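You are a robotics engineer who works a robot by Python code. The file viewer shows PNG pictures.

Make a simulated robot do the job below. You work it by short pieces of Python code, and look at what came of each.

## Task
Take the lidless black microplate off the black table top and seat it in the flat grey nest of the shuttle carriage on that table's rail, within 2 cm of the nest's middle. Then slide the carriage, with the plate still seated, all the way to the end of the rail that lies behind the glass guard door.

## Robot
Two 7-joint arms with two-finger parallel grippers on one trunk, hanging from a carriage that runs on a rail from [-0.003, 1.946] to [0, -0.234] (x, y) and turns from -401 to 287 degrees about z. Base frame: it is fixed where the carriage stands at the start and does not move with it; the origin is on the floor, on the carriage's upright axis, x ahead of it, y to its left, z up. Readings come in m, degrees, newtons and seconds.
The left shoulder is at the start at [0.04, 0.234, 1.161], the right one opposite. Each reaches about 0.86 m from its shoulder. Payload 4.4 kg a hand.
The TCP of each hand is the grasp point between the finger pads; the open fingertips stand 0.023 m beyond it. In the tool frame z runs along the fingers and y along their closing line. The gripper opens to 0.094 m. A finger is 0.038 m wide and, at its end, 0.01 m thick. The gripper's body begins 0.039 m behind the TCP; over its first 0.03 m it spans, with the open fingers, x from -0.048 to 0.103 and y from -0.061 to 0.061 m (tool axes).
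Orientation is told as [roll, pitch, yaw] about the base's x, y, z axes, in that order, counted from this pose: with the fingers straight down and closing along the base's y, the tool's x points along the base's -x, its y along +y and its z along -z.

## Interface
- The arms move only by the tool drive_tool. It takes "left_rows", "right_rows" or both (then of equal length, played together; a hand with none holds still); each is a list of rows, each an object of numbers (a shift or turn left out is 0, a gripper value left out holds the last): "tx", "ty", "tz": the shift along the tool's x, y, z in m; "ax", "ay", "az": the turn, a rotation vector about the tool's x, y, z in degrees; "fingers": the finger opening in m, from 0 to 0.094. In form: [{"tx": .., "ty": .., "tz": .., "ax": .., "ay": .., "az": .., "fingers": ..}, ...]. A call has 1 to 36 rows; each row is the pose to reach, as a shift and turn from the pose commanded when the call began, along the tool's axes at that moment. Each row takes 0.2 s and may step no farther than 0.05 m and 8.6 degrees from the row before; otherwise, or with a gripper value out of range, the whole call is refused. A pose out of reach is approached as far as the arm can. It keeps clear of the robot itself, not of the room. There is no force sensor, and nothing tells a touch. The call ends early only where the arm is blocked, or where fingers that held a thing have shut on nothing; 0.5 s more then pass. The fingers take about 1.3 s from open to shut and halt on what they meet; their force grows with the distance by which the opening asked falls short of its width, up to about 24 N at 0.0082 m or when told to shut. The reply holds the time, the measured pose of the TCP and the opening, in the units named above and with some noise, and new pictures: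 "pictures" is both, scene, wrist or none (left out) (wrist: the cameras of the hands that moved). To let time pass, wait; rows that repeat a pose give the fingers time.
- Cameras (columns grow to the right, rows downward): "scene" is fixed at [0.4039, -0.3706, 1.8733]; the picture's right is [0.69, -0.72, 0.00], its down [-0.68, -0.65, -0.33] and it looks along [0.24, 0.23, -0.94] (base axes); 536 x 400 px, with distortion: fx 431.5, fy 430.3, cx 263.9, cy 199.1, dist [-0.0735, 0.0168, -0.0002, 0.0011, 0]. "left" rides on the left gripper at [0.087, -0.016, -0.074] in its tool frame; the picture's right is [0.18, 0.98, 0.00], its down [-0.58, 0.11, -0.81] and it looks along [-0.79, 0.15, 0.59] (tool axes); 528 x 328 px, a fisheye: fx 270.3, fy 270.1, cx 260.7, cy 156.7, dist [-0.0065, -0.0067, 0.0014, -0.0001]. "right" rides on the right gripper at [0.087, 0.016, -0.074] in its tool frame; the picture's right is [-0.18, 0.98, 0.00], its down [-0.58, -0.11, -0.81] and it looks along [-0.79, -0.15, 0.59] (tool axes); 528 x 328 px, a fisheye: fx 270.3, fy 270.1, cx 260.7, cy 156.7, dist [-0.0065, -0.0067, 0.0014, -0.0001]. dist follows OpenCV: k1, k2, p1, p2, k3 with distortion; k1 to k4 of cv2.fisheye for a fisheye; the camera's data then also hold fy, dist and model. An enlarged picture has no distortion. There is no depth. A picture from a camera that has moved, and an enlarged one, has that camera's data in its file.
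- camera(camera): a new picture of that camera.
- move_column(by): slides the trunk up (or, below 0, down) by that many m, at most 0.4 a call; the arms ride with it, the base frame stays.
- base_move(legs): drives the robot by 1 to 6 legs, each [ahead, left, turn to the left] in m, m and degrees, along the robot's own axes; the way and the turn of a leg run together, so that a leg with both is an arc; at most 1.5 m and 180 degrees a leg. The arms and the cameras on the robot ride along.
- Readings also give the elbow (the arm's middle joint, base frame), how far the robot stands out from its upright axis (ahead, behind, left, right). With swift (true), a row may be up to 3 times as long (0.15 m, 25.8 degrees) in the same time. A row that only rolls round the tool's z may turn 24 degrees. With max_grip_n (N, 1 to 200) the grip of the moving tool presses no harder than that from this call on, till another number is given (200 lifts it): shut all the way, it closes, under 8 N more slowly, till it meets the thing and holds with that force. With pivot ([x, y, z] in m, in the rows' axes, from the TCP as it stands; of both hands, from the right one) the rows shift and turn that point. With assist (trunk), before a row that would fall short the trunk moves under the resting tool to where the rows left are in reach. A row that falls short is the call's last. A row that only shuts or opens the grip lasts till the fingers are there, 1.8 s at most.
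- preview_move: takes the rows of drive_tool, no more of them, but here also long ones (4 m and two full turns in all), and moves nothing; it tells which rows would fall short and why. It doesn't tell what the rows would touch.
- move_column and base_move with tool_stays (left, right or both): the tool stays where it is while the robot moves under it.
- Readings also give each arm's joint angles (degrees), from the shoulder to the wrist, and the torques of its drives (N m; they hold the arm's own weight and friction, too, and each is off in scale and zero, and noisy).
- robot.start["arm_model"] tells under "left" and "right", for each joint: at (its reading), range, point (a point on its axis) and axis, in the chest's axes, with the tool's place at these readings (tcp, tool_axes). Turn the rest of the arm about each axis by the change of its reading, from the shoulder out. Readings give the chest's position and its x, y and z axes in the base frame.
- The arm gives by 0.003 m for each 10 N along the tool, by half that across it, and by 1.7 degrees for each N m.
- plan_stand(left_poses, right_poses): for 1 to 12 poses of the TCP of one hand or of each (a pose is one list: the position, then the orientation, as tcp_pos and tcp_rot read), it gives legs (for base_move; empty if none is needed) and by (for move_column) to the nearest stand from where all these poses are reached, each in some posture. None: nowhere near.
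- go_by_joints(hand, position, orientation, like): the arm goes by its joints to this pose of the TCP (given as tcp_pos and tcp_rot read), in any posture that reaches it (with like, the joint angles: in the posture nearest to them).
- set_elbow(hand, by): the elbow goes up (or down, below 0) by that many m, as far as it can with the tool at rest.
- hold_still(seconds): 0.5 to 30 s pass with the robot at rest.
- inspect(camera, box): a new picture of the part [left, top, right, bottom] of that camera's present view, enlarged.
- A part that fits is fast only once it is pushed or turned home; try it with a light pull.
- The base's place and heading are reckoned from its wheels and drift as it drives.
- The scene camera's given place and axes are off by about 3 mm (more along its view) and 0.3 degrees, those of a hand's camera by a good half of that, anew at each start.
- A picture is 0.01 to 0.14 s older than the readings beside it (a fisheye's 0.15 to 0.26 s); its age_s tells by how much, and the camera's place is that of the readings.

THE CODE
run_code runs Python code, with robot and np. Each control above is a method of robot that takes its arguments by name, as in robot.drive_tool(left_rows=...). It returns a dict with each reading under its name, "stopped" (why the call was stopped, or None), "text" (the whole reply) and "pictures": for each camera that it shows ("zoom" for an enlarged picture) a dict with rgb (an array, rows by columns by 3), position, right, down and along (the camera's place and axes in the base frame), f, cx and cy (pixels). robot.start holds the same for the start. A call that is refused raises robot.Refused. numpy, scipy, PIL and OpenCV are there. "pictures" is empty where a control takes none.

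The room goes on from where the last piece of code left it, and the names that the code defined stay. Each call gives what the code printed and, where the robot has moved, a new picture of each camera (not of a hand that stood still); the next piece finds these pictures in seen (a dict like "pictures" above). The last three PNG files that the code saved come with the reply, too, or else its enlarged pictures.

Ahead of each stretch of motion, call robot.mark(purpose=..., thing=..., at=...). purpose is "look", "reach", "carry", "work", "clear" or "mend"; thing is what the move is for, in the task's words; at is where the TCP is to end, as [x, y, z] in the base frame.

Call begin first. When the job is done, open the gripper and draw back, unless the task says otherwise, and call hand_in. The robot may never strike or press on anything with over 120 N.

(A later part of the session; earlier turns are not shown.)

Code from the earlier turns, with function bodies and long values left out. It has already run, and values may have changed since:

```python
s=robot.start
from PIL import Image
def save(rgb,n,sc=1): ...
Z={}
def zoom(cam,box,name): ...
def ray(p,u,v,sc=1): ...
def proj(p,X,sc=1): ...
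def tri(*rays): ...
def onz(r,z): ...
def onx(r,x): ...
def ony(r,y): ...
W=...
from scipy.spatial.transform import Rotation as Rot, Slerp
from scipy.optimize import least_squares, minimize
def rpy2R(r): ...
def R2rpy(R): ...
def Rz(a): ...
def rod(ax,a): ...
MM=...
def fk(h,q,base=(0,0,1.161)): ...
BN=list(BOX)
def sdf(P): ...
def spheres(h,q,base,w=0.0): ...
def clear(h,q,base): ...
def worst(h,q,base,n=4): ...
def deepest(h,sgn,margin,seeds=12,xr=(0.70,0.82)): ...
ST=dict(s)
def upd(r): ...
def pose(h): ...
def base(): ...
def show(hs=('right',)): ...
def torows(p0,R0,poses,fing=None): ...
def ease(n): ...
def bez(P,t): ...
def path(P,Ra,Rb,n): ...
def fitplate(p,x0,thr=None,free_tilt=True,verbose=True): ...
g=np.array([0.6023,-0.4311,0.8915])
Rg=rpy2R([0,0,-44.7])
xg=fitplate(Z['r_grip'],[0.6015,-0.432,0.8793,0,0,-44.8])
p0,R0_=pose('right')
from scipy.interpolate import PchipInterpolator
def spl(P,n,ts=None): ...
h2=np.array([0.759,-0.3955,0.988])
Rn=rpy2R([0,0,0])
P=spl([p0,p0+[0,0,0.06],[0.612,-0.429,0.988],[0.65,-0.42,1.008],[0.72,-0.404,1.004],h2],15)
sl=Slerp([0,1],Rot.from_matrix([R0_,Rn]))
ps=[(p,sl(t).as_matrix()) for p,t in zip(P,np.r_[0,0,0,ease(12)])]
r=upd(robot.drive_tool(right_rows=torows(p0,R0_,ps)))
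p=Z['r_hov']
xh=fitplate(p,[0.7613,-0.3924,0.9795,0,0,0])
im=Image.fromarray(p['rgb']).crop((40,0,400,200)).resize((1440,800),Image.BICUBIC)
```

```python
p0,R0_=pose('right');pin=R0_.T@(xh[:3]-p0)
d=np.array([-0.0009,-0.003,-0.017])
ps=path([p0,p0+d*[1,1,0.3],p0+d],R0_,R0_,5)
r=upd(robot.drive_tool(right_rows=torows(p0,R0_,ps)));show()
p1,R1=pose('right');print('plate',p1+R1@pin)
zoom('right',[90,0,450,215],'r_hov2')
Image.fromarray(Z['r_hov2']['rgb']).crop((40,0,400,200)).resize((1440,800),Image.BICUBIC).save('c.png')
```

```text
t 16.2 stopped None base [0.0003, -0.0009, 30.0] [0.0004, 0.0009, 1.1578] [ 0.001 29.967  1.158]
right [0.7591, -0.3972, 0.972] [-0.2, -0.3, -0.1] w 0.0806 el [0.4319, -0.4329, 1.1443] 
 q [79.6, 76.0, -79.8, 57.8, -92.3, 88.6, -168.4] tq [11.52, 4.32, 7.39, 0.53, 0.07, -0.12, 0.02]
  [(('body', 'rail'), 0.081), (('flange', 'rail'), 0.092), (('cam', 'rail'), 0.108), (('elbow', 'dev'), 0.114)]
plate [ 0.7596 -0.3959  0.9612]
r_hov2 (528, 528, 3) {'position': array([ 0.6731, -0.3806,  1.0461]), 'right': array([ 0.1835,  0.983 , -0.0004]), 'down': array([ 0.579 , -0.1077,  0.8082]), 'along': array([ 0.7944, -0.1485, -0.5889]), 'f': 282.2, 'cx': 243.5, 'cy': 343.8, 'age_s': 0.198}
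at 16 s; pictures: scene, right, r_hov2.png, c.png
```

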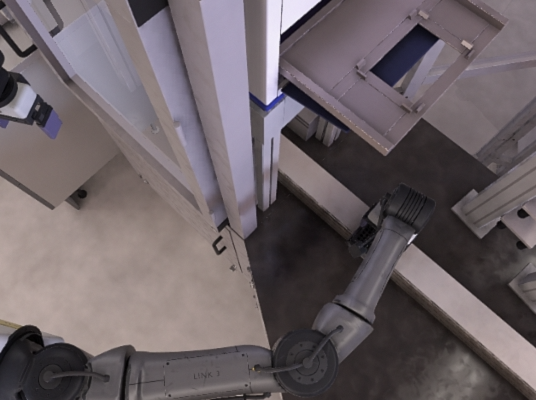

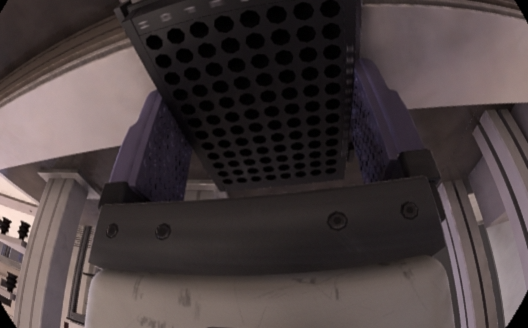

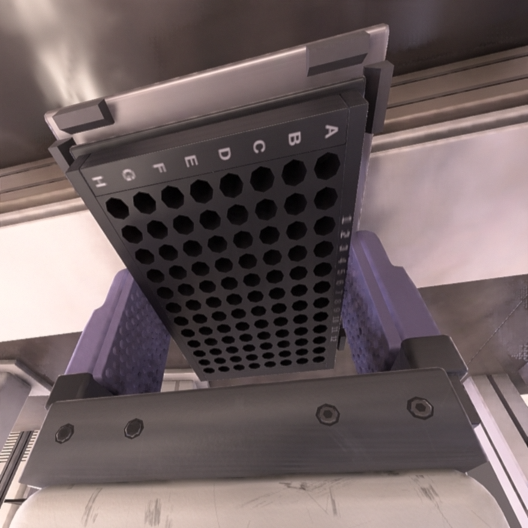

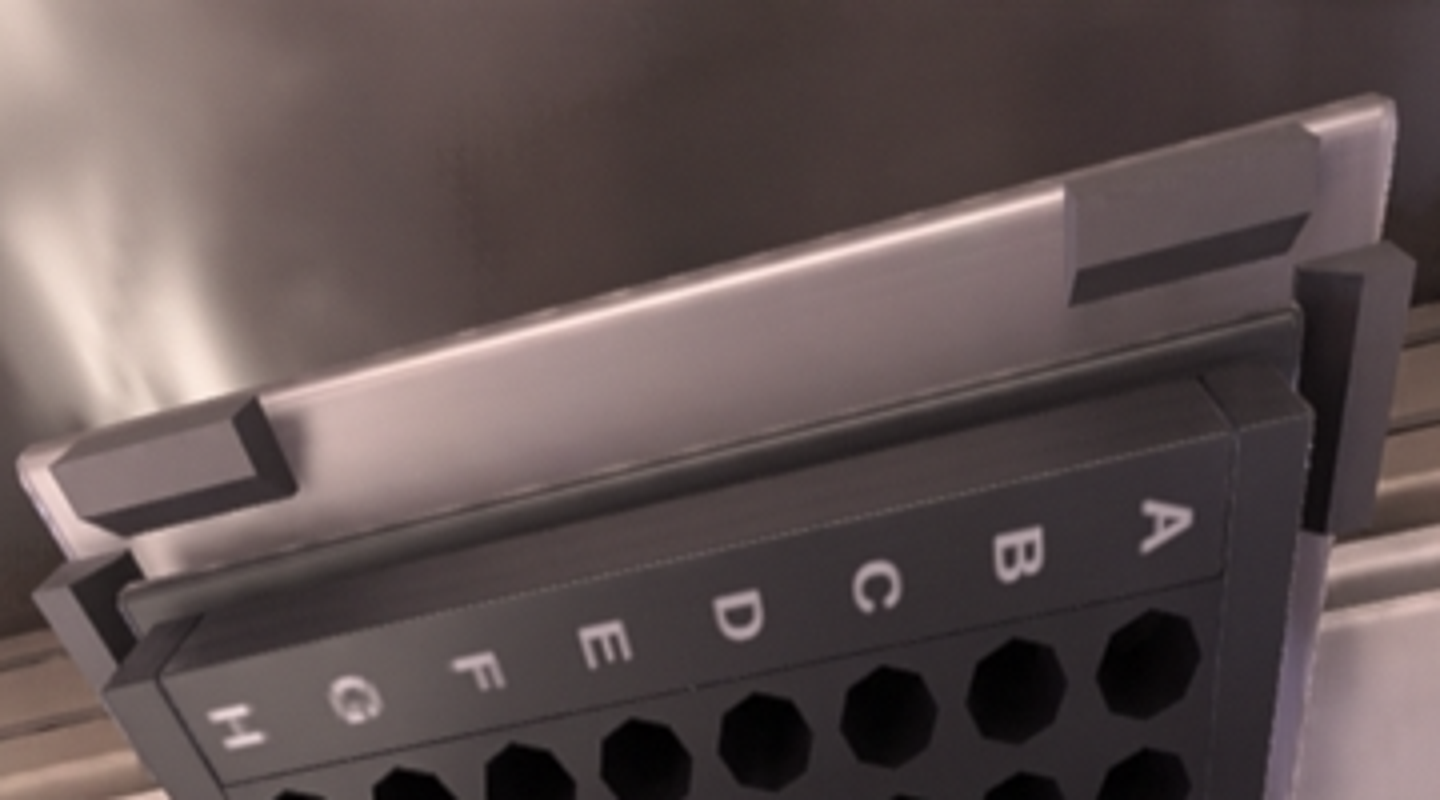

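```python
p=Z['r_hov2'];xh2=fitplate(p,[0.7596,-0.3959,0.9612,0,0,0.2])
def cr(u,v): return ((u+0.5)/4-0.5+40,(v+0.5)/4-0.5)
print('skirt bottom',[onz(ray(p,*cr(*q)),xh2[2]-0.0144) for q in [(1293,307),(700,447),(130,588)]])
print('top near',[onz(ray(p,*cr(*q)),xh2[2]) for q in [(1310,412),(103,690)]])
print('top far',[onz(ray(p,*q,2),xh2[2]) for q in [(400,762),(668,736)]])
print('guides',[onz(ray(p,*cr(*q)),0.942) for q in [(1070,305),(1293,250),(297,491),(130,535),(1296,270),(131,552)]])
zoom('right',[290,120,380,200],'r_far');save(Z['r_far']['rgb'],'r_far.png',2)
print('first view skirt',[Rz(-44.6).T@(onz(ray(Z['r_plate'],*q,2),0.878-0.0144)-np.mean([onz(ray(Z['r_plate'],*W[k][1],2),0.878) for k in W],0)) for q in [(419,136),(960,407),(90,710)]])
```

```text
n 93 rms 0.12 [ 0.7602 -0.3957  0.9609 -0.1504 -0.0122  0.1988]
skirt bottom [array([ 0.6969, -0.3535,  0.9465]), array([ 0.6968, -0.3933,  0.9465]), array([ 0.6971, -0.4385,  0.9465])]
top near [array([ 0.6984, -0.3557,  0.9609]), array([ 0.6988, -0.4361,  0.9609])]
top far [array([ 0.8215, -0.4361,  0.9609]), array([ 0.8208, -0.355 ,  0.9609])]
guides [array([ 0.6951, -0.3671,  0.942 ]), array([ 0.695 , -0.3526,  0.942 ]), array([ 0.6949, -0.4245,  0.942 ]), array([ 0.6951, -0.4387,  0.942 ]), array([ 0.6961, -0.3523,  0.942 ]), array([ 0.6961, -0.4394,  0.942 ])]
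r_far (528, 528, 3) {'position': array([ 0.6731, -0.3806,  1.0461]), 'right': array([ 0.1835,  0.983 , -0.0004]), 'down': array([ 0.579 , -0.1077,  0.8082]), 'along': array([ 0.7944, -0.1485, -0.5889]), 'f': 1429.2, 'cx': -155.5, 'cy': 244.7, 'age_s': 0.198}
first view skirt [array([-0.0632, -0.0423, -0.0144]), array([-0.0647,  0.0422, -0.0144]), array([ 0.0655, -0.0422, -0.0144])]
at 16 s; pictures: r_far.png
```

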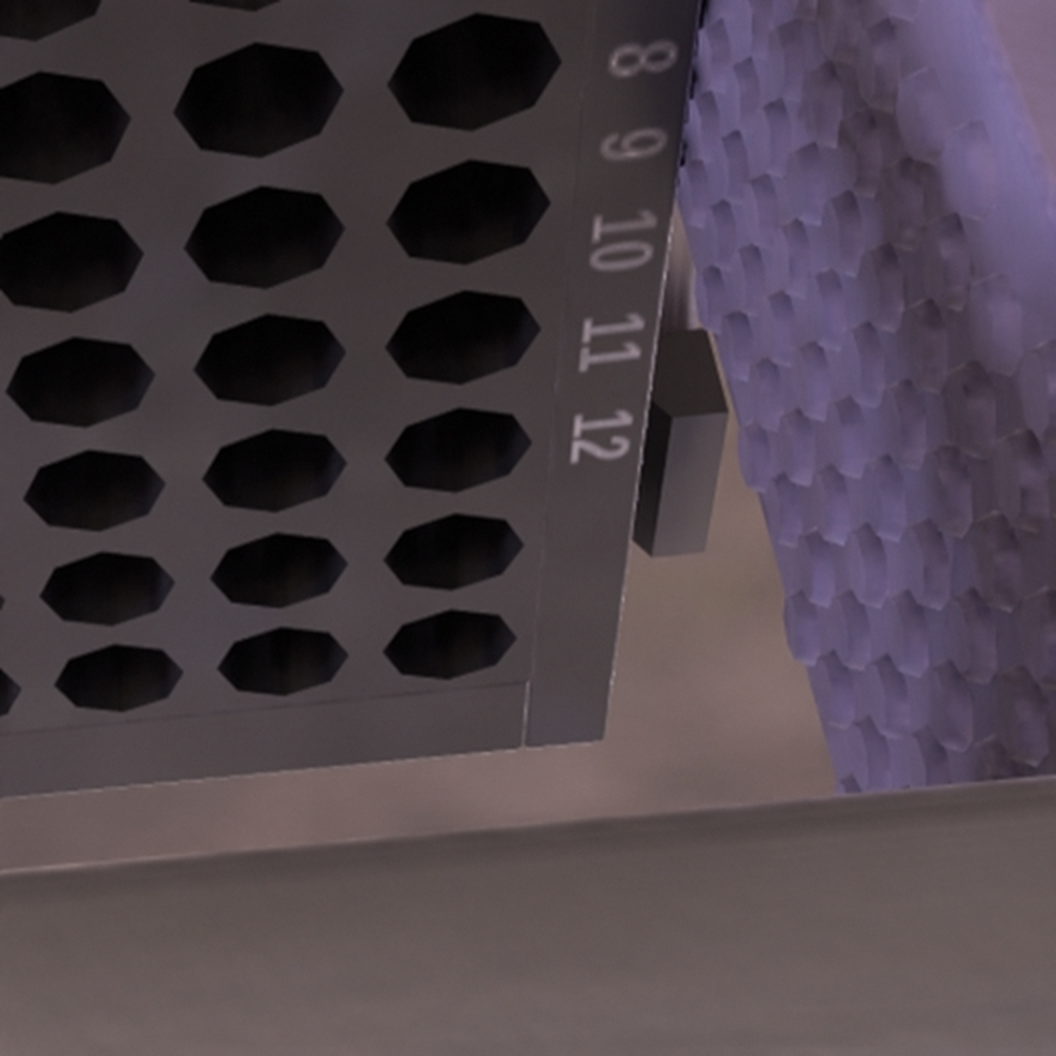

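```python
p0,R0_=pose('right')
d=np.array([-0.0005,0.0001,-0.005])
ps=path([p0,p0+d],R0_,R0_,3)
r=upd(robot.drive_tool(right_rows=torows(p0,R0_,ps)));show()
zoom('right',[90,0,450,215],'r_set');xs=fitplate(Z['r_set'],[0.7597,-0.3957,0.9564,0,0,0.2])
if abs(xs[2]-0.9564)<0.002:
    robot.mark(purpose='clear',thing='lidless black microplate',at=[0.759,-0.397,1.0])
    r=upd(robot.drive_tool(right_rows=[{'fingers':0.094}]));show()
    zoom('right',[90,0,450,215],'r_rel');xs=fitplate(Z['r_rel'],xs)
    Image.fromarray(Z['r_rel']['rgb']).crop((40,0,400,200)).resize((1440,800),Image.BICUBIC).save('c.png')
```

```text
t 17.1 stopped None base [0.0003, -0.0009, 30.0] [0.0002, 0.0007, 1.1579] [ 0.001 29.959  1.158]
right [0.7577, -0.3978, 0.9688] [-0.1, -0.6, -0.1] w 0.0806 el [0.4331, -0.4322, 1.1419] 
 q [79.2, 76.2, -79.8, 58.3, -92.2, 87.9, -168.1] tq [9.35, 1.54, 6.42, 0.09, 0.1, -0.74, -0.07]
  [(('body', 'rail'), 0.078), (('flange', 'rail'), 0.09), (('cam', 'rail'), 0.106), (('elbow', 'dev'), 0.113)]
r_set (528, 528, 3) {'position': array([ 0.6709, -0.3813,  1.042 ]), 'right': array([ 0.1857,  0.9826, -0.0018]), 'down': array([ 0.5748, -0.1072,  0.8112]), 'along': array([ 0.797 , -0.1517, -0.5847]), 'f': 282.2, 'cx': 243.5, 'cy': 343.8, 'age_s': 0.201}
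n 93 rms 0.11 [ 0.7583 -0.3968  0.9573 -0.3564 -0.4836  0.0517]
t 17.9 stopped None base [0.0003, -0.0009, 30.0] [0.0003, 0.0008, 1.1578] [ 0.001 29.972  1.158]
right [0.7586, -0.397, 0.9671] [-0.4, -0.1, 0.1] w 0.0942 el [0.4334, -0.4306, 1.1438] 
 q [79.0, 75.8, -80.0, 57.6, -92.3, 88.0, -168.5] tq [12.05, 4.72, 7.95, -0.12, 0.16, 0.03, -0.05]
  [(('body', 'rail'), 0.075), (('flange', 'rail'), 0.086), (('cam', 'rail'), 0.103), (('elbow', 'dev'), 0.115)]
r_rel (528, 528, 3) {'position': array([ 0.6723, -0.3801,  1.0408]), 'right': array([ 0.1806,  0.9835, -0.0038]), 'down': array([ 0.5798, -0.1033,  0.8082]), 'along': array([ 0.7945, -0.1482, -0.5889]), 'f': 282.2, 'cx': 243.5, 'cy': 343.8, 'age_s': 0.203}
n 95 rms 0.11 [ 0.7576 -0.3966  0.9573 -0.1795  0.0668  0.121 ]
at 18 s; pictures: scene, right, r_set.png, r_rel.png, c.png
```

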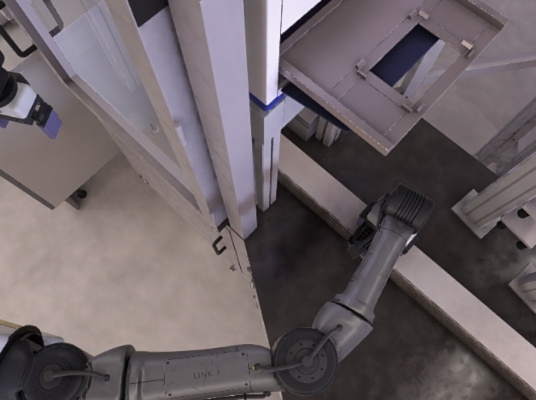

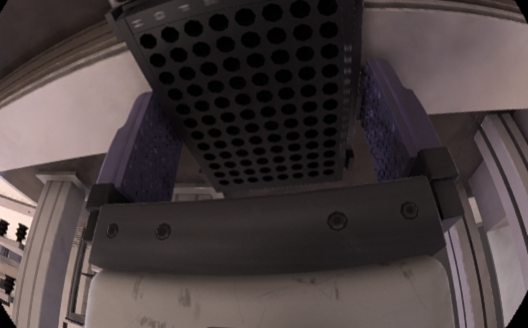

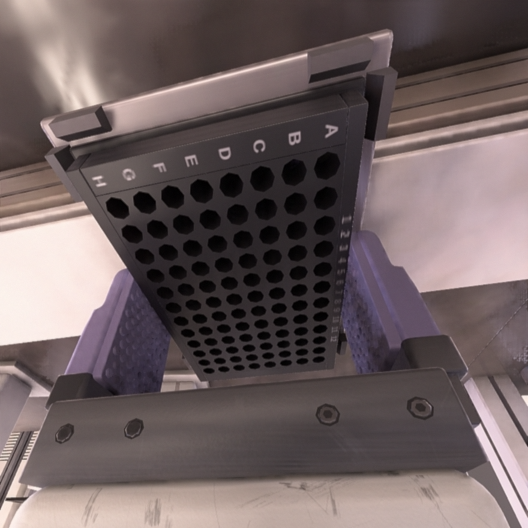

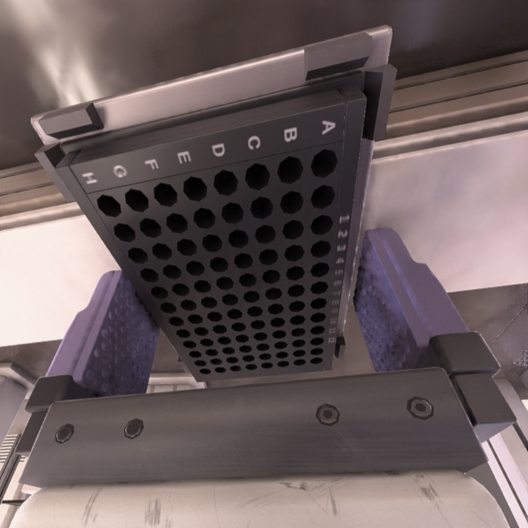

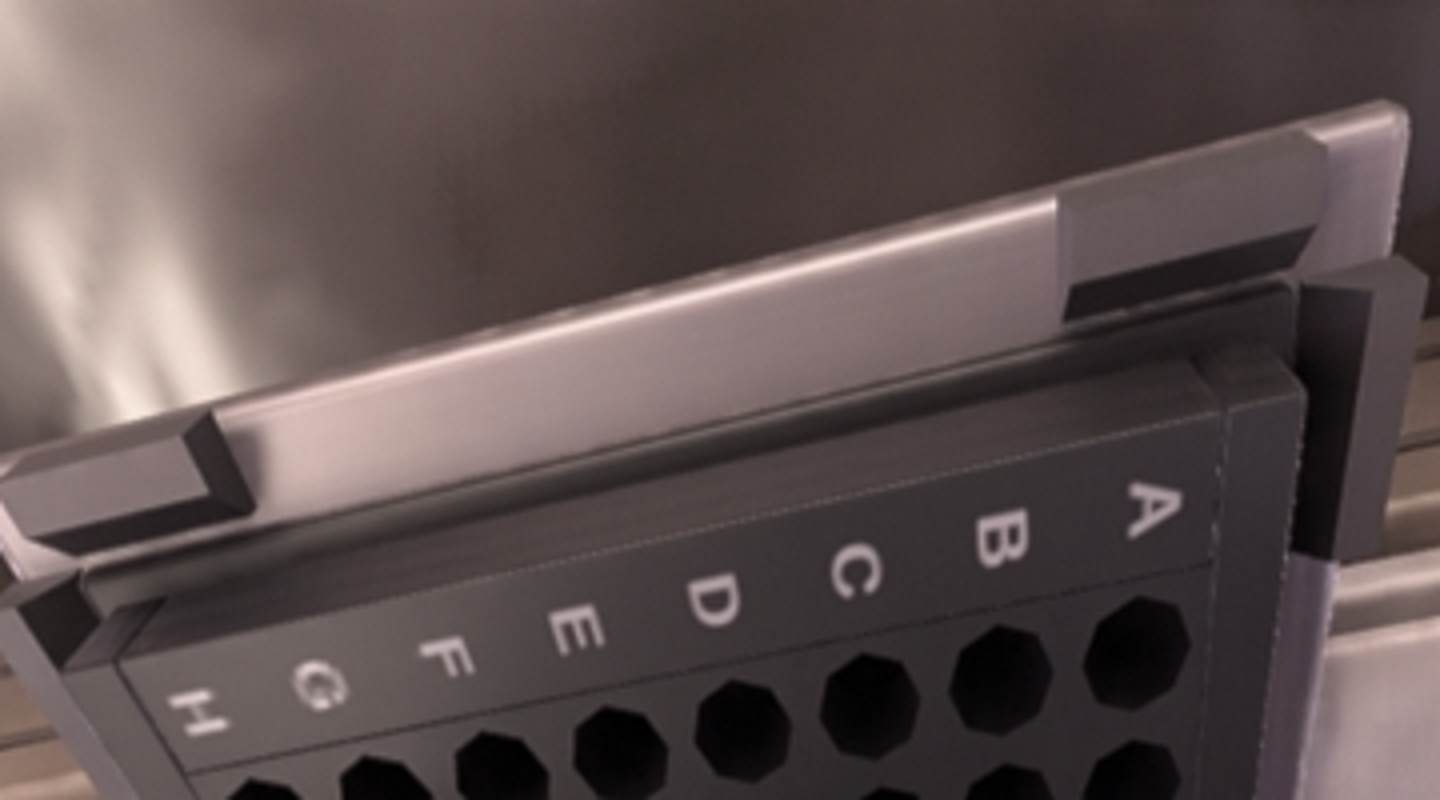

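```python
from PIL import ImageDraw
zoom('scene',[250,160,460,400],'s_fore');zoom('scene',[0,65,80,145],'s_lh')
q=ST['right_joint angles'];p,R,P,A=fk('right',q,base());print(p,P,A)
def draw(pz,name,lines,sc=2):
    im=Image.fromarray(np.asarray(pz['rgb']).astype(np.uint8));im=im.resize((int(im.width*sc),int(im.height*sc)),Image.LANCZOS);d=ImageDraw.Draw(im)
    for L,c in lines:
        L=np.array(L,float);L=np.concatenate([np.linspace(a,b,8) for a,b in zip(L,L[1:])]) if len(L)>1 else L
        U=proj(pz,L,sc)
        if len(U)==1: d.ellipse([U[0,0]-3,U[0,1]-3,U[0,0]+3,U[0,1]+3],outline=c)
        else: d.line([tuple(u) for u in U],fill=c,width=1)
    im.save(name)
ax=(P[5]-P[4]);ax/=np.linalg.norm(ax);n=np.cross(ax,[0,0,1]);n/=np.linalg.norm(n)
lines=[([P[5]+ax*0.06+n*o,P[5]-ax*0.36+n*o],c) for o,c in [(0,'red'),(0.03,'lime'),(-0.03,'lime'),(0.05,'yellow'),(-0.05,'yellow')]]+[([P[5]-ax*t-n*0.06,P[5]-ax*t+n*0.06],'cyan') for t in(0,0.1,0.2,0.3)]+[([P[3]],'red')]
draw(Z['s_fore'],'a.png',lines,2.5)
pl,Rl=pose('left')
def tb(p,R,x0,x1,y0,y1,z): return [p+R@np.array(v) for v in [(x0,y0,z),(x1,y0,z),(x1,y1,z),(x0,y1,z),(x0,y0,z)]]
draw(Z['s_lh'],'b.png',[(tb(pl,Rl,-0.048,0.03,-0.03,0.03,z),c) for z,c in[(-0.039,'red'),(-0.069,'lime'),(-0.1,'yellow')]]+[(tb(pl,Rl,-0.019,0.019,-0.057,-0.047,0.023),'cyan')],2.5)
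pl0,Rl0=np.array(s['left_tcp_pos']),rpy2R(s['left_tcp_rot'])
print('finger tip corners (tool)',[Rl0.T@(ony(ray(Z['r_door'],*q,2),pl0[1]-0.057)-pl0) for q in [(667,625),(790,543),(712,688),(862,612),(790,797),(985,730)]])
print('white body',[Rl0.T@(ony(ray(Z['r_up'],*q,2),pl0[1]-0.04)-pl0) for q in [(855,240),(985,383),(800,200),(825,232)]])
```

```text
s_fore (396, 536, 3) {'position': array([ 0.4039, -0.3706,  1.8733]), 'right': array([ 0.6914, -0.7225,  0.    ]), 'down': array([-0.6817, -0.6524, -0.3313]), 'along': array([ 0.2393,  0.229 , -0.9435]), 'f': 690.6, 'cx': 117.9, 'cy': 63.5, 'age_s': 0.071}
s_lh (396, 536, 3) {'position': array([ 0.4039, -0.3706,  1.8733]), 'right': array([ 0.6914, -0.7225,  0.    ]), 'down': array([-0.6817, -0.6524, -0.3313]), 'along': array([ 0.2393,  0.229 , -0.9435]), 'f': 2029.5, 'cx': 1350.4, 'cy': 654.6, 'age_s': 0.071}
[ 0.7588 -0.3965  0.9655] [[ 0.1153 -0.119   1.1578]
 [ 0.1517 -0.1822  1.1578]
 [ 0.2296 -0.2631  1.1526]
 [ 0.4337 -0.4299  1.1399]
 [ 0.5419 -0.4398  1.1352]
 [ 0.7586 -0.3953  1.1275]
 [ 0.7586 -0.3957  1.0725]] [[ 0.4996 -0.8663  0.    ]
 [-0.1653 -0.0953 -0.9816]
 [ 0.6929 -0.7195 -0.0468]
 [ 0.0409 -0.0256  0.9988]
 [ 0.9791  0.2005 -0.0351]
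 [-0.2008  0.9796 -0.0069]
 [ 0.0012 -0.0068 -1.    ]]
finger tip corners (tool) [array([-0.0138, -0.057 ,  0.0176]), array([ 0.0223, -0.057 ,  0.0175]), array([-0.0161, -0.057 , -0.0011]), array([ 0.0216, -0.057 , -0.0021]), array([-0.0195, -0.057 , -0.0296]), array([ 0.0207, -0.057 , -0.03  ])]
white body [array([-0.0234, -0.04  , -0.0638]), array([-0.0237, -0.04  , -0.0959]), array([-0.0276, -0.04  , -0.0521]), array([-0.0284, -0.04  , -0.0609])]
at 18 s; pictures: s_lh.png, a.png, b.png
```

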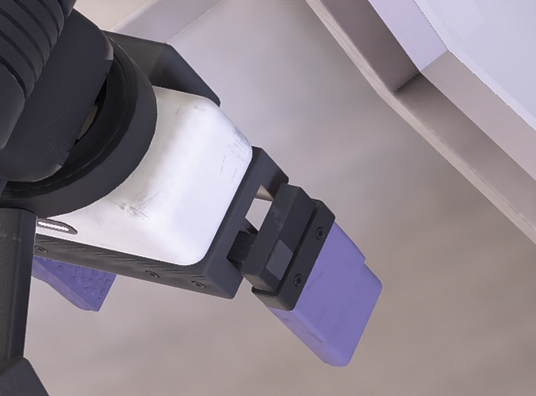

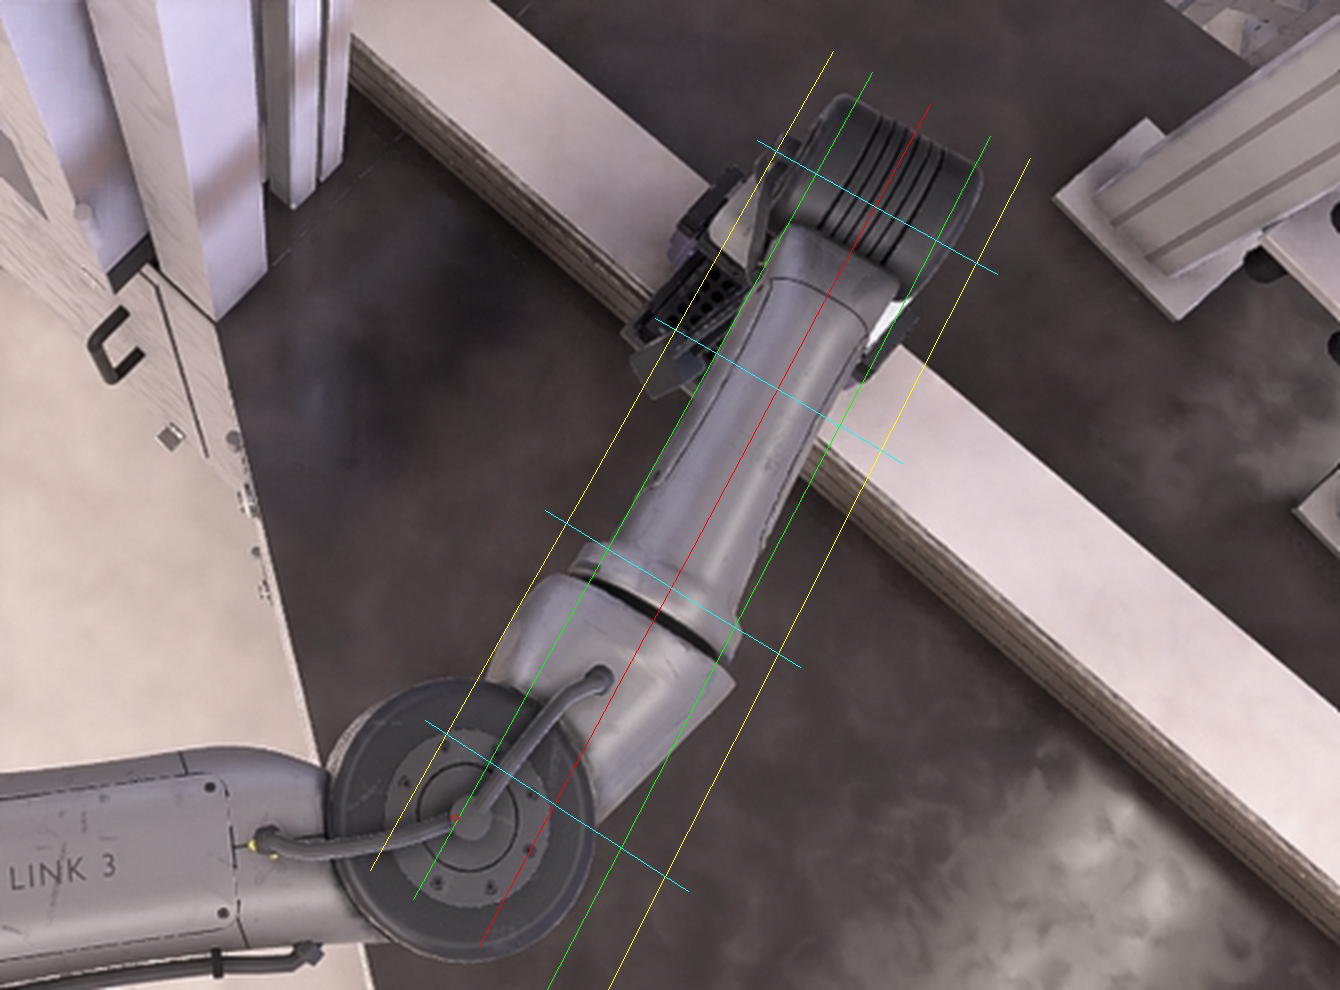

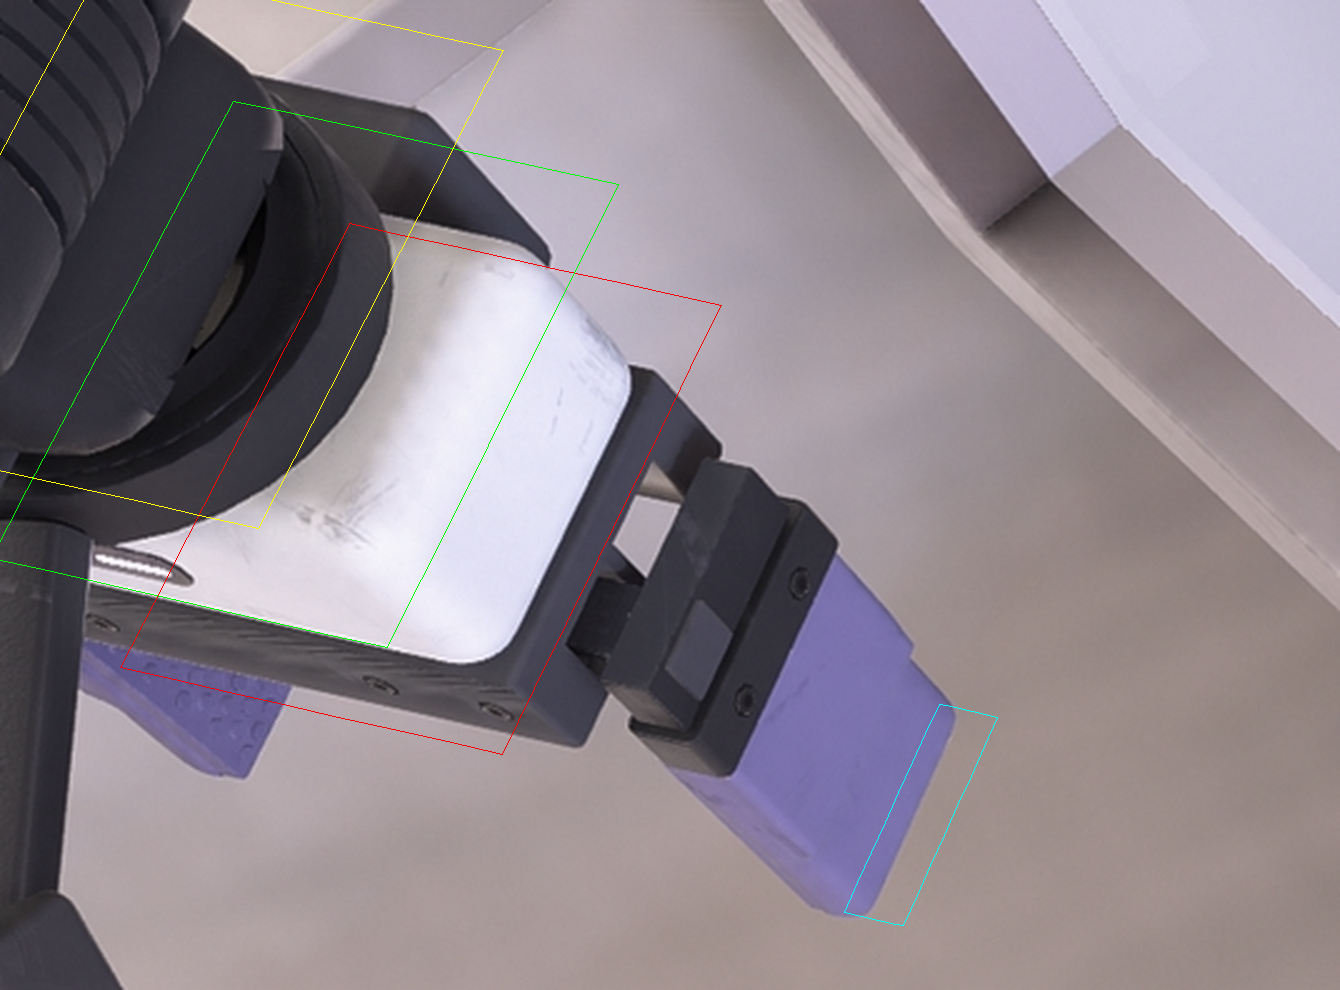

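```python
def spheres(h,q,base,w=0.0):
    p,R,P,A=fk(h,q,base);out=[];nm=[]
    sh,el,wr=P[1],P[3],P[5]
    ua=(P[2]-P[1]);ua/=np.linalg.norm(ua);fa=(P[4]-P[5]);fa/=np.linalg.norm(fa)
    for t in np.linspace(0,0.33,8): out.append([*(sh+ua*t),0.055]);nm.append('upper')
    for o in(-0.02,0,0.02): out.append([*(el+A[3]*o),0.055]);nm.append('elbow')
    for t in np.arange(0.03,0.215,0.01): out.append([*(wr+fa*t),0.033 if t<0.175 else 0.041]);nm.append('fore')
    a=wr+fa*0.215
    for t in np.linspace(0.25,0.8,5): out.append([*(a+(el-a)*t),0.048]);nm.append('fore2')
    for o in(-0.012,0.012): out.append([*(wr+A[5]*o),0.047]);nm.append('wrist')
    for z in(-0.135,-0.115): out.append([*(p+R@[0,0,z]),0.041]);nm.append('flange')
    for x in(-0.027,0.027):
        for y in(-0.045,0,0.045):
            for z in(-0.039,-0.07,-0.1): out.append([*(p+R@[x,y,z]),0.0]);nm.append('body')
    for y in(-0.027,0,0.027):
        for z in(-0.058,-0.108): out.append([*(p+R@[-0.048,y,z]),0.0]);nm.append('box')
    for z in(-0.08,-0.1): out.append([*(p+R@[0.092,0.016 if h=='right' else -0.016,z]),0.025]);nm.append('cam')
    return np.array(out),nm,p,R
# slanted frame and device on the right as half planes
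nD=np.array([0.522,0.853,0])
def clear(h,q,base):
    S,nm,p,R=spheres(h,q,base);D=sdf(S[:,:3])
    j=BN.index('dev');t=np.array([0.853,-0.522,0]);rel=S[:,:3]-[0.293,-0.593,0]
    u=rel@t;v=rel@nD
    d1=np.sqrt(np.maximum(np.maximum(-u,u-0.19),0)**2+np.maximum(v,0)**2+np.maximum(S[:,2]-1.03,0)**2)
    d2=np.sqrt(np.maximum(np.maximum(-u,u-0.19),0)**2+np.maximum(v+0.02,0)**2)
    D[:,j]=np.minimum(d1,d2)
    return D-S[:,3:4],nm,p,R
def Rpush(psi,al,roll=0):
    psi=np.radians(psi);al=np.radians(al)
    z=np.array([np.cos(psi)*np.cos(al),np.sin(psi)*np.cos(al),-np.sin(al)]);x=np.array([np.cos(psi)*np.sin(al),np.sin(psi)*np.sin(al),np.cos(al)])
    return np.stack([x,np.cross(z,x),z],1)@Rz(roll)
LOW=np.array([-0.019,0,0.023])
def ppose(x,y,psi,al=22,z=0.9345):
    R=Rpush(psi,al);return np.array([x,y,z])-R@LOW,R
def ik(h,p,R,b,q0,ez=None):
    rg=MM[h]['rg'];q0=np.clip(q0,rg[:,0]+0.1,rg[:,1]-0.1)
    def f(q):
        pp,RR,P,_=fk(h,q,b)
        e=np.r_[(pp-p)*100,Rot.from_matrix(R.T@RR).as_rotvec()*20,(q-q0)*0.0005]
        if ez is not None: e=np.r_[e,(P[3][2]-ez)*3]
        return e
    r=least_squares(f,q0,bounds=(rg[:,0],rg[:,1]));return r.x,np.linalg.norm(r.fun[:3])/100
q=np.array(ST['right_joint angles'])
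print('present stand')
for x,y,psi in [(0.77,-0.48,40),(0.775,-0.40,45),(0.78,-0.30,50),(0.785,-0.2,55),(0.79,-0.15,60),(0.79,-0.1,65)]:
    q,e=ik('right',*ppose(x,y,psi),base(),q,1.12);P=fk('right',q,base())[2];print(x,y,psi,q.round(0),round(e,4),'el',P[3].round(3),'wr',P[5].round(3),worst('right',q,base(),5)[1:])
for b in [(-0.232,65,1.08),(-0.232,72,1.06),(-0.19,60,1.06)]:
  print(b);q2=q.copy()
  for x,y,psi in [(0.785,-0.25,52),(0.785,-0.2,55),(0.79,-0.1,65),(0.79,0,75),(0.79,0.05,82),(0.79,0.08,85),(0.79,0.1,88),(0.79,0.12,92)]:
    q2,e=ik('right',*ppose(x,y,psi),b,q2,b[2]-0.01);P=fk('right',q2,b)[2];print(x,y,psi,q2.round(0),round(e,4),'el',P[3].round(3),'wr',P[5].round(3),[w for w in worst('right',q2,b,12) if w[0][1]!='rail'][:3])
```

```text
present stand
0.77 -0.48 40 [ 121.   93. -147.   55.    4.   46.  -99.] 0.0 el [ 0.349 -0.501  1.134] wr [ 0.644 -0.586  1.021] [(('body', 'rail'), 0.021), (('flange', 'rail'), 0.045), (('elbow', 'dev'), 0.066), (('wrist', 'rail'), 0.068)]
0.775 -0.4 45 [ 124.   92. -147.   66.    0.   39.  -98.] 0.0 el [ 0.354 -0.498  1.138] wr [ 0.659 -0.516  1.021] [(('body', 'rail'), 0.021), (('flange', 'rail'), 0.04), (('wrist', 'rail'), 0.058), (('elbow', 'dev'), 0.071)]
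0.78 -0.3 50 [ 55.  88. -77.  75.  -3.  31. -95.] 0.0 el [ 0.374 -0.484  1.137] wr [ 0.674 -0.426  1.021] [(('body', 'rail'), 0.021), (('flange', 'rail'), 0.036), (('wrist', 'rail'), 0.048), (('box', 'table'), 0.073)]
0.785 -0.2 55 [ 61.  81. -78.  80. -16.  25. -84.] 0.0 el [ 0.404 -0.458  1.12 ] wr [ 0.691 -0.335  1.021] [(('body', 'rail'), 0.021), (('flange', 'rail'), 0.034), (('wrist', 'rail'), 0.04), (('box', 'table'), 0.073)]
0.79 -0.15 60 [ 71.  76. -89.  78. -16.  26. -85.] 0.0 el [ 0.429 -0.433  1.119] wr [ 0.708 -0.292  1.021] [(('body', 'rail'), 0.021), (('flange', 'rail'), 0.034), (('wrist', 'rail'), 0.036), (('body', 'leg1'), 0.052)]
0.79 -0.1 65 [ 76.  71. -94.  77. -15.  28. -86.] 0.0 el [ 0.451 -0.406  1.12 ] wr [ 0.721 -0.249  1.021] [(('body', 'rail'), 0.021), (('flange', 'rail'), 0.034), (('wrist', 'rail'), 0.034), (('body', 'leg1'), 0.035)]
(-0.232, 65, 1.08)
0.785 -0.25 52 [  91.  124. -100.  107.  -80.   14.  -14.] 0.0 el [ 0.448 -0.6    1.071] wr [ 0.684 -0.38   1.021] [(('elbow', 'dev'), 0.02), (('upper', 'dev'), 0.027), (('fore2', 'dev'), 0.054)]
0.785 -0.2 55 [  92.  118. -100.  107.  -90.   14.   -4.] 0.0 el [ 0.477 -0.577  1.07 ] wr [ 0.691 -0.335  1.021] [(('upper', 'dev'), 0.053), (('elbow', 'dev'), 0.054), (('box', 'table'), 0.073)]
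0.79 -0.1 65 [  93.  105. -102.  101.  -75.   14.  -18.] 0.0 el [ 0.535 -0.514  1.07 ] wr [ 0.721 -0.249  1.021] [(('body', 'leg1'), 0.035), (('flange', 'leg1'), 0.044), (('wrist', 'leg1'), 0.052)]
0.79 0 75 [ 103.   91. -112.   90.  -52.   17.  -41.] 0.0 el [ 0.578 -0.434  1.073] wr [ 0.748 -0.159  1.021] [(('wrist', 'leg1'), 0.014), (('fore', 'leg1'), 0.033), (('flange', 'leg1'), 0.034)]
0.79 0.05 82 [ 85.  84. -94.  82. -37.  22. -57.] 0.0 el [ 0.594 -0.386  1.071] wr [ 0.767 -0.113  1.021] [(('fore', 'leg1'), 0.029), (('body', 'beam'), 0.031), (('wrist', 'leg1'), 0.035)]
0.79 0.08 85 [ 86.  79. -94.  77. -33.  25. -62.] 0.0 el [ 0.6   -0.355  1.07 ] wr [ 0.776 -0.084  1.021] [(('fore', 'leg1'), 0.023), (('body', 'beam'), 0.029), (('box', 'beam'), 0.041)]
0.79 0.1 88 [ 87.  75. -96.  72. -29.  29. -67.] 0.0 el [ 0.603 -0.332  1.07 ] wr [ 0.784 -0.064  1.021] [(('fore', 'leg1'), 0.019), (('body', 'beam'), 0.027), (('box', 'beam'), 0.037)]
0.79 0.12 92 [ 88.  71. -97.  66. -23.  34. -72.] 0.0 el [ 0.605 -0.305  1.07 ] wr [ 0.796 -0.044  1.021] [(('fore', 'leg1'), 0.014), (('body', 'beam'), 0.024), (('box', 'beam'), 0.031)]
(-0.232, 72, 1.06)
0.785 -0.25 52 [ 91. 135. -96. 108. -71.  18. -23.] 0.0 el [ 0.432 -0.586  1.051] wr [ 0.684 -0.38   1.021] [(('elbow', 'dev'), 0.022), (('upper', 'dev'), 0.024), (('fore2', 'dev'), 0.052)]
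0.785 -0.2 55 [ 92. 130. -97. 108. -80.  18. -14.] 0.0 el [ 0.462 -0.566  1.05 ] wr [ 0.691 -0.335  1.021] [(('upper', 'dev'), 0.05), (('elbow', 'dev'), 0.054), (('box', 'table'), 0.073)]
0.79 -0.1 65 [ 92. 117. -97. 103. -72.  18. -22.] 0.0 el [ 0.523 -0.508  1.05 ] wr [ 0.721 -0.249  1.021] [(('body', 'leg1'), 0.035), (('flange', 'leg1'), 0.044), (('wrist', 'leg1'), 0.052)]
0.79 0 75 [  95.  103. -100.   94.  -58.   21.  -36.] 0.0 el [ 0.572 -0.433  1.05 ] wr [ 0.748 -0.159  1.021] [(('wrist', 'leg1'), 0.013), (('fore', 'leg1'), 0.033), (('flange', 'leg1'), 0.034)]
0.79 0.05 82 [ 101.   96. -106.   86.  -45.   25.  -50.] 0.0 el [ 0.591 -0.387  1.05 ] wr [ 0.767 -0.113  1.021] [(('fore', 'leg1'), 0.029), (('body', 'beam'), 0.031), (('wrist', 'leg1'), 0.034)]
0.79 0.08 85 [ 109.   91. -115.   82.  -38.   27.  -57.] 0.0 el [ 0.6   -0.357  1.055] wr [ 0.776 -0.084  1.021] [(('fore', 'leg1'), 0.023), (('body', 'beam'), 0.029), (('box', 'beam'), 0.041)]
0.79 0.1 88 [ 85.  87. -91.  77. -34.  30. -61.] 0.0 el [ 0.605 -0.335  1.055] wr [ 0.784 -0.064  1.021] [(('fore', 'leg1'), 0.02), (('body', 'beam'), 0.027), (('box', 'beam'), 0.037)]
0.79 0.12 92 [ 81.  83. -86.  72. -31.  35. -66.] 0.0 el [ 0.608 -0.311  1.05 ] wr [ 0.796 -0.044  1.021] [(('fore', 'leg1'), 0.017), (('body', 'beam'), 0.024), (('box', 'beam'), 0.031)]
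(-0.19, 60, 1.06)
0.785 -0.25 52 [ 92. 121. -97. 106. -70.  18. -24.] 0.0 el [ 0.431 -0.585  1.051] wr [ 0.684 -0.38   1.021] [(('elbow', 'dev'), 0.022), (('upper', 'dev'), 0.023), (('fore2', 'dev'), 0.053)]
0.785 -0.2 55 [ 92. 116. -98. 106. -78.  18. -15.] 0.0 el [ 0.46  -0.564  1.05 ] wr [ 0.691 -0.335  1.021] [(('upper', 'dev'), 0.049), (('elbow', 'dev'), 0.055), (('box', 'table'), 0.073)]
0.79 -0.1 65 [  95.  103. -100.  100.  -69.   19.  -25.] 0.0 el [ 0.518 -0.504  1.05 ] wr [ 0.721 -0.249  1.021] [(('body', 'leg1'), 0.035), (('flange', 'leg1'), 0.044), (('wrist', 'leg1'), 0.052)]
0.79 0 75 [ 84.  89. -91.  91. -52.  21. -42.] 0.0 el [ 0.565 -0.428  1.056] wr [ 0.748 -0.159  1.021] [(('wrist', 'leg1'), 0.014), (('fore', 'leg1'), 0.032), (('flange', 'leg1'), 0.034)]
0.79 0.05 82 [ 82.  81. -87.  82. -42.  27. -53.] 0.0 el [ 0.583 -0.381  1.05 ] wr [ 0.767 -0.113  1.021] [(('fore', 'leg1'), 0.027), (('body', 'beam'), 0.031), (('wrist', 'leg1'), 0.035)]
0.79 0.08 85 [ 85.  77. -90.  78. -38.  29. -58.] 0.0 el [ 0.59  -0.351  1.05 ] wr [ 0.776 -0.084  1.021] [(('fore', 'leg1'), 0.02), (('body', 'beam'), 0.029), (('box', 'beam'), 0.041)]
0.79 0.1 88 [ 86.  73. -91.  73. -34.  32. -62.] 0.0 el [ 0.594 -0.329  1.05 ] wr [ 0.784 -0.064  1.021] [(('fore', 'leg1'), 0.016), (('body', 'beam'), 0.027), (('box', 'beam'), 0.037)]
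0.79 0.12 92 [ 87.  69. -92.  67. -30.  37. -68.] 0.0 el [ 0.597 -0.303  1.05 ] wr [ 0.796 -0.044  1.021] [(('fore', 'leg1'), 0.011), (('body', 'beam'), 0.024), (('box', 'beam'), 0.031)]
at 18 s; pictures: none, as the robot has not moved
```

```python
def trap(n,a=0.2):
    t=(np.arange(n)+0.5)/n;v=np.minimum(1,np.minimum(t,1-t)/a);c=np.cumsum(v);return c/c[-1]
def Rmix(Ra,Rb,t,tr=None):
    za,zb=Ra[:,2],Rb[:,2];c=np.cross(za,zb);an=np.arctan2(np.linalg.norm(c),za@zb);c=c/(np.linalg.norm(c)+1e-12)
    M=(rod(c,an)@Ra).T@Rb;ro=np.degrees(np.arctan2(M[1,0],M[0,0]))
    return rod(c,an*t)@Ra@Rz(ro*(t if tr is None else tr))
def steps(p0,R0,ps):
    pr=[(p0,R0)]+ps
    return max(np.linalg.norm(a[0]-b[0]) for a,b in zip(pr,pr[1:])),max(np.degrees(Rot.from_matrix(a[1].T@b[1]).magnitude()) for a,b in zip(pr,pr[1:]))
def fingerpts(p,R,w): return np.array([p+R@[x,sg*(w/2+y),z] for x in(-0.019,0,0.019) for sg in(-1,1) for y in(0,0.011) for z in(0.023,0,-0.03)])
def boxd(P,lo,hi):
    d=np.maximum(np.array(lo)-P,P-np.array(hi));return (np.linalg.norm(np.maximum(d,0),axis=1)+np.minimum(d.max(1),0))
p0,R0_=pose('right');pe,Re=ppose(0.772,-0.480,45,22,0.9375)
n=24
P=spl([p0,p0+[0,0,0.025],p0+[-0.004,-0.02,0.043],[0.752,-0.465,1.003],[pe[0]-0.002,pe[1]+0.002,0.985],pe],n,np.interp(np.arange(1,n+1),[0,1,4,19,23,24],[0,0.03,0.19,0.8,0.985,1]))
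T=np.r_[0,0,0,trap(n-3,0.17)]
ps=[(p,Rmix(R0_,Re,t)) for p,t in zip(P,T)]
fg=[0.094]*5+[0.0]*(n-5)
print(steps(p0,R0_,ps));q=np.array(ST['right_joint angles'])
for i,(p,R) in enumerate(ps):
    q,e=ik('right',p,R,base(),q,1.14);S,nm,_,_=spheres('right',q,base())
    w=np.interp(i,[7,14],[0.094,0])
    print(i,p.round(3),q.round(0),round(e,4),'fing-plate',boxd(fingerpts(p,R,w),[0.689,-0.446,0.9],[0.83,-0.346,0.958]).min().round(3),'body-plate',(boxd(S[:,:3],[0.689,-0.446,0.9],[0.83,-0.346,0.958])-S[:,3]).min().round(3),worst('right',q,base(),1))
rows=torows(p0,R0_,ps,fg);print(robot.preview_move(right_rows=rows)['text'])
```

```text
(np.float64(0.008640746958404333), np.float64(8.668064973471283))
0 [ 0.759 -0.397  0.972] [  79.   76.  -78.   58.  -93.   89. -169.] 0.0 fing-plate -0.004 body-plate 0.053 [(('body', 'rail'), 0.082)]
1 [ 0.759 -0.397  0.981] [  78.   76.  -75.   58.  -94.   91. -169.] 0.0 fing-plate -0.0 body-plate 0.062 [(('body', 'rail'), 0.091)]
2 [ 0.759 -0.397  0.989] [  77.   76.  -73.   58.  -96.   92. -169.] 0.0 fing-plate 0.007 body-plate 0.069 [(('body', 'rail'), 0.098)]
3 [ 0.758 -0.398  0.995] [  77.   76.  -71.   58.  -96.   93. -168.] 0.0 fing-plate 0.014 body-plate 0.076 [(('body', 'rail'), 0.105)]
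4 [ 0.758 -0.401  1.001] [  75.   77.  -68.   59.  -96.   93. -165.] 0.0 fing-plate 0.018 body-plate 0.08 [(('body', 'rail'), 0.109)]
5 [ 0.756 -0.407  1.006] [  73.   78.  -65.   60.  -95.   91. -160.] 0.0 fing-plate 0.021 body-plate 0.083 [(('body', 'rail'), 0.111)]
6 [ 0.755 -0.413  1.009] [  70.   80.  -61.   61.  -93.   89. -153.] 0.0 fing-plate 0.021 body-plate 0.082 [(('body', 'rail'), 0.111)]
7 [ 0.754 -0.418  1.01 ] [  66.   82.  -58.   62.  -90.   85. -146.] 0.0 fing-plate 0.019 body-plate 0.079 [(('body', 'rail'), 0.109)]
8 [ 0.754 -0.424  1.01 ] [  60.   83.  -53.   62.  -87.   82. -140.] 0.0 fing-plate 0.015 body-plate 0.076 [(('body', 'rail'), 0.106)]
9 [ 0.753 -0.43   1.009] [  52.   85.  -46.   63.  -83.   78. -134.] 0.0 fing-plate 0.014 body-plate 0.072 [(('body', 'rail'), 0.102)]
10 [ 0.753 -0.437  1.009] [  40.   86.  -35.   63.  -79.   75. -128.] 0.0 fing-plate 0.015 body-plate 0.069 [(('body', 'rail'), 0.096)]
11 [ 0.753 -0.443  1.008] [  21.   87.  -18.   63.  -75.   71. -123.] 0.0 fing-plate 0.016 body-plate 0.066 [(('body', 'rail'), 0.09)]
12 [ 0.752 -0.45   1.007] [  31.   90.  -34.   62.  -65.   65. -120.] 0.0 fing-plate 0.017 body-plate 0.064 [(('body', 'rail'), 0.084)]
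13 [ 0.752 -0.456  1.005] [  70.   91.  -75.   62.  -60.   62. -116.] 0.0 fing-plate 0.02 body-plate 0.063 [(('body', 'rail'), 0.078)]
14 [ 0.752 -0.462  1.004] [ 116.   92. -119.   61.  -57.   60. -111.] 0.0 fing-plate 0.023 body-plate 0.063 [(('body', 'rail'), 0.073)]
15 [ 0.752 -0.467  1.002] [ 128.   94. -131.   60.  -54.   59. -107.] 0.0 fing-plate 0.024 body-plate 0.063 [(('body', 'rail'), 0.069)]
16 [ 0.753 -0.473  1.   ] [ 126.   94. -131.   59.  -48.   57. -105.] 0.0 fing-plate 0.024 body-plate 0.063 [(('body', 'rail'), 0.064)]
17 [ 0.755 -0.479  0.996] [ 124.   94. -132.   57.  -39.   55. -103.] 0.0 fing-plate 0.025 body-plate 0.064 [(('body', 'rail'), 0.059)]
18 [ 0.758 -0.484  0.992] [ 124.   93. -135.   55.  -30.   54. -102.] 0.0 fing-plate 0.026 body-plate 0.061 [(('body', 'rail'), 0.054)]
19 [ 0.76  -0.488  0.987] [ 125.   92. -141.   52.  -20.   53. -101.] 0.0 fing-plate 0.026 body-plate 0.057 [(('box', 'rail'), 0.047)]
20 [ 0.761 -0.489  0.981] [ 126.   91. -147.   51.   -8.   53. -101.] 0.0 fing-plate 0.024 body-plate 0.051 [(('box', 'rail'), 0.036)]
21 [ 0.761 -0.49   0.974] [ 119.   90. -147.   49.    3.   54. -103.] 0.0 fing-plate 0.022 body-plate 0.047 [(('box', 'rail'), 0.026)]
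22 [ 0.762 -0.49   0.966] [ 105.   88. -137.   48.   11.   55. -104.] 0.0 fing-plate 0.021 body-plate 0.046 [(('box', 'rail'), 0.016)]
23 [ 0.762 -0.49   0.964] [  97.   88. -130.   48.   12.   55. -104.] 0.0 fing-plate 0.021 body-plate 0.045 [(('box', 'rail'), 0.012)]
every row is in reach
at 18 s; pictures: scene
```

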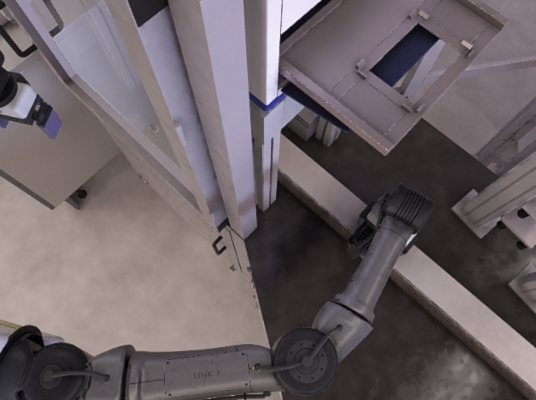

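```python
n=25
P=spl([p0,p0+[0,0,0.025],p0+[-0.004,-0.02,0.045],[0.752,-0.465,1.005],[pe[0]-0.002,pe[1]+0.002,0.985],pe],n,np.interp(np.arange(1,n+1),[0,1,4,20,24,25],[0,0.03,0.19,0.8,0.985,1]))
T=np.r_[0,0,0,trap(n-3,0.17)]
ps=[(p,Rmix(R0_,Re,t)) for p,t in zip(P,T)]
fg=[0.094]*4+list(np.linspace(0.085,0,10))+[0.0]*(n-14)
print(steps(p0,R0_,ps))
robot.mark(purpose='reach',thing='shuttle carriage',at=[float(v) for v in pe.round(3)])
r=upd(robot.drive_tool(right_rows=torows(p0,R0_,ps,fg)));show()
p1,R1=pose('right');print('low tip',p1+R1@LOW,'z axis',R1[:,2],'want',pe,R2rpy(Re))
zoom('scene',[335,190,430,280],'s_seated');save(Z['s_seated']['rgb'],'s_seated.png',2)
zoom('right',[130,20,400,215],'r_pre');save(Z['r_pre']['rgb'],'r_pre.png',2)
```

```text
(np.float64(0.008701762761644138), np.float64(8.29055075475087))
t 23.3 stopped None base [0.0003, -0.0009, 30.0] [0.0004, 0.0008, 1.1578] [ 0.001 29.967  1.158]
right [0.7627, -0.4918, 0.9634] [-0.4, 68.1, -135.2] w 0.0 el [0.3669, -0.4894, 1.1394] 
 q [59.4, 88.4, -89.7, 47.3, 8.9, 55.7, -102.6] tq [5.77, 12.88, 6.58, -2.71, 0.89, 0.15, -0.04]
  [(('box', 'rail'), 0.011), (('body', 'rail'), 0.023), (('flange', 'rail'), 0.043), (('wrist', 'rail'), 0.061)]
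low tip [ 0.7727 -0.4816  0.9372] z axis [ 0.6534  0.6587 -0.373 ] want [ 0.762  -0.49    0.9637] [   0.   68. -135.]
s_seated (396, 536, 3) {'position': array([ 0.4039, -0.3706,  1.8733]), 'right': array([ 0.6914, -0.7225,  0.    ]), 'down': array([-0.6817, -0.6524, -0.3313]), 'along': array([ 0.2393,  0.229 , -0.9435]), 'f': 1869.5, 'cx': -250.6, 'cy': 39.6, 'age_s': 0.088}
r_pre (528, 528, 3) {'position': array([ 0.7475, -0.5276,  1.0716]), 'right': array([ 0.6482, -0.741 , -0.175 ]), 'down': array([-0.7582, -0.6073, -0.2373]), 'along': array([ 0.0696,  0.2865, -0.9555]), 'f': 433.0, 'cx': 253.5, 'cy': 346.0, 'age_s': 0.219}
at 23 s; pictures: scene, right, s_seated.png, r_pre.png
```

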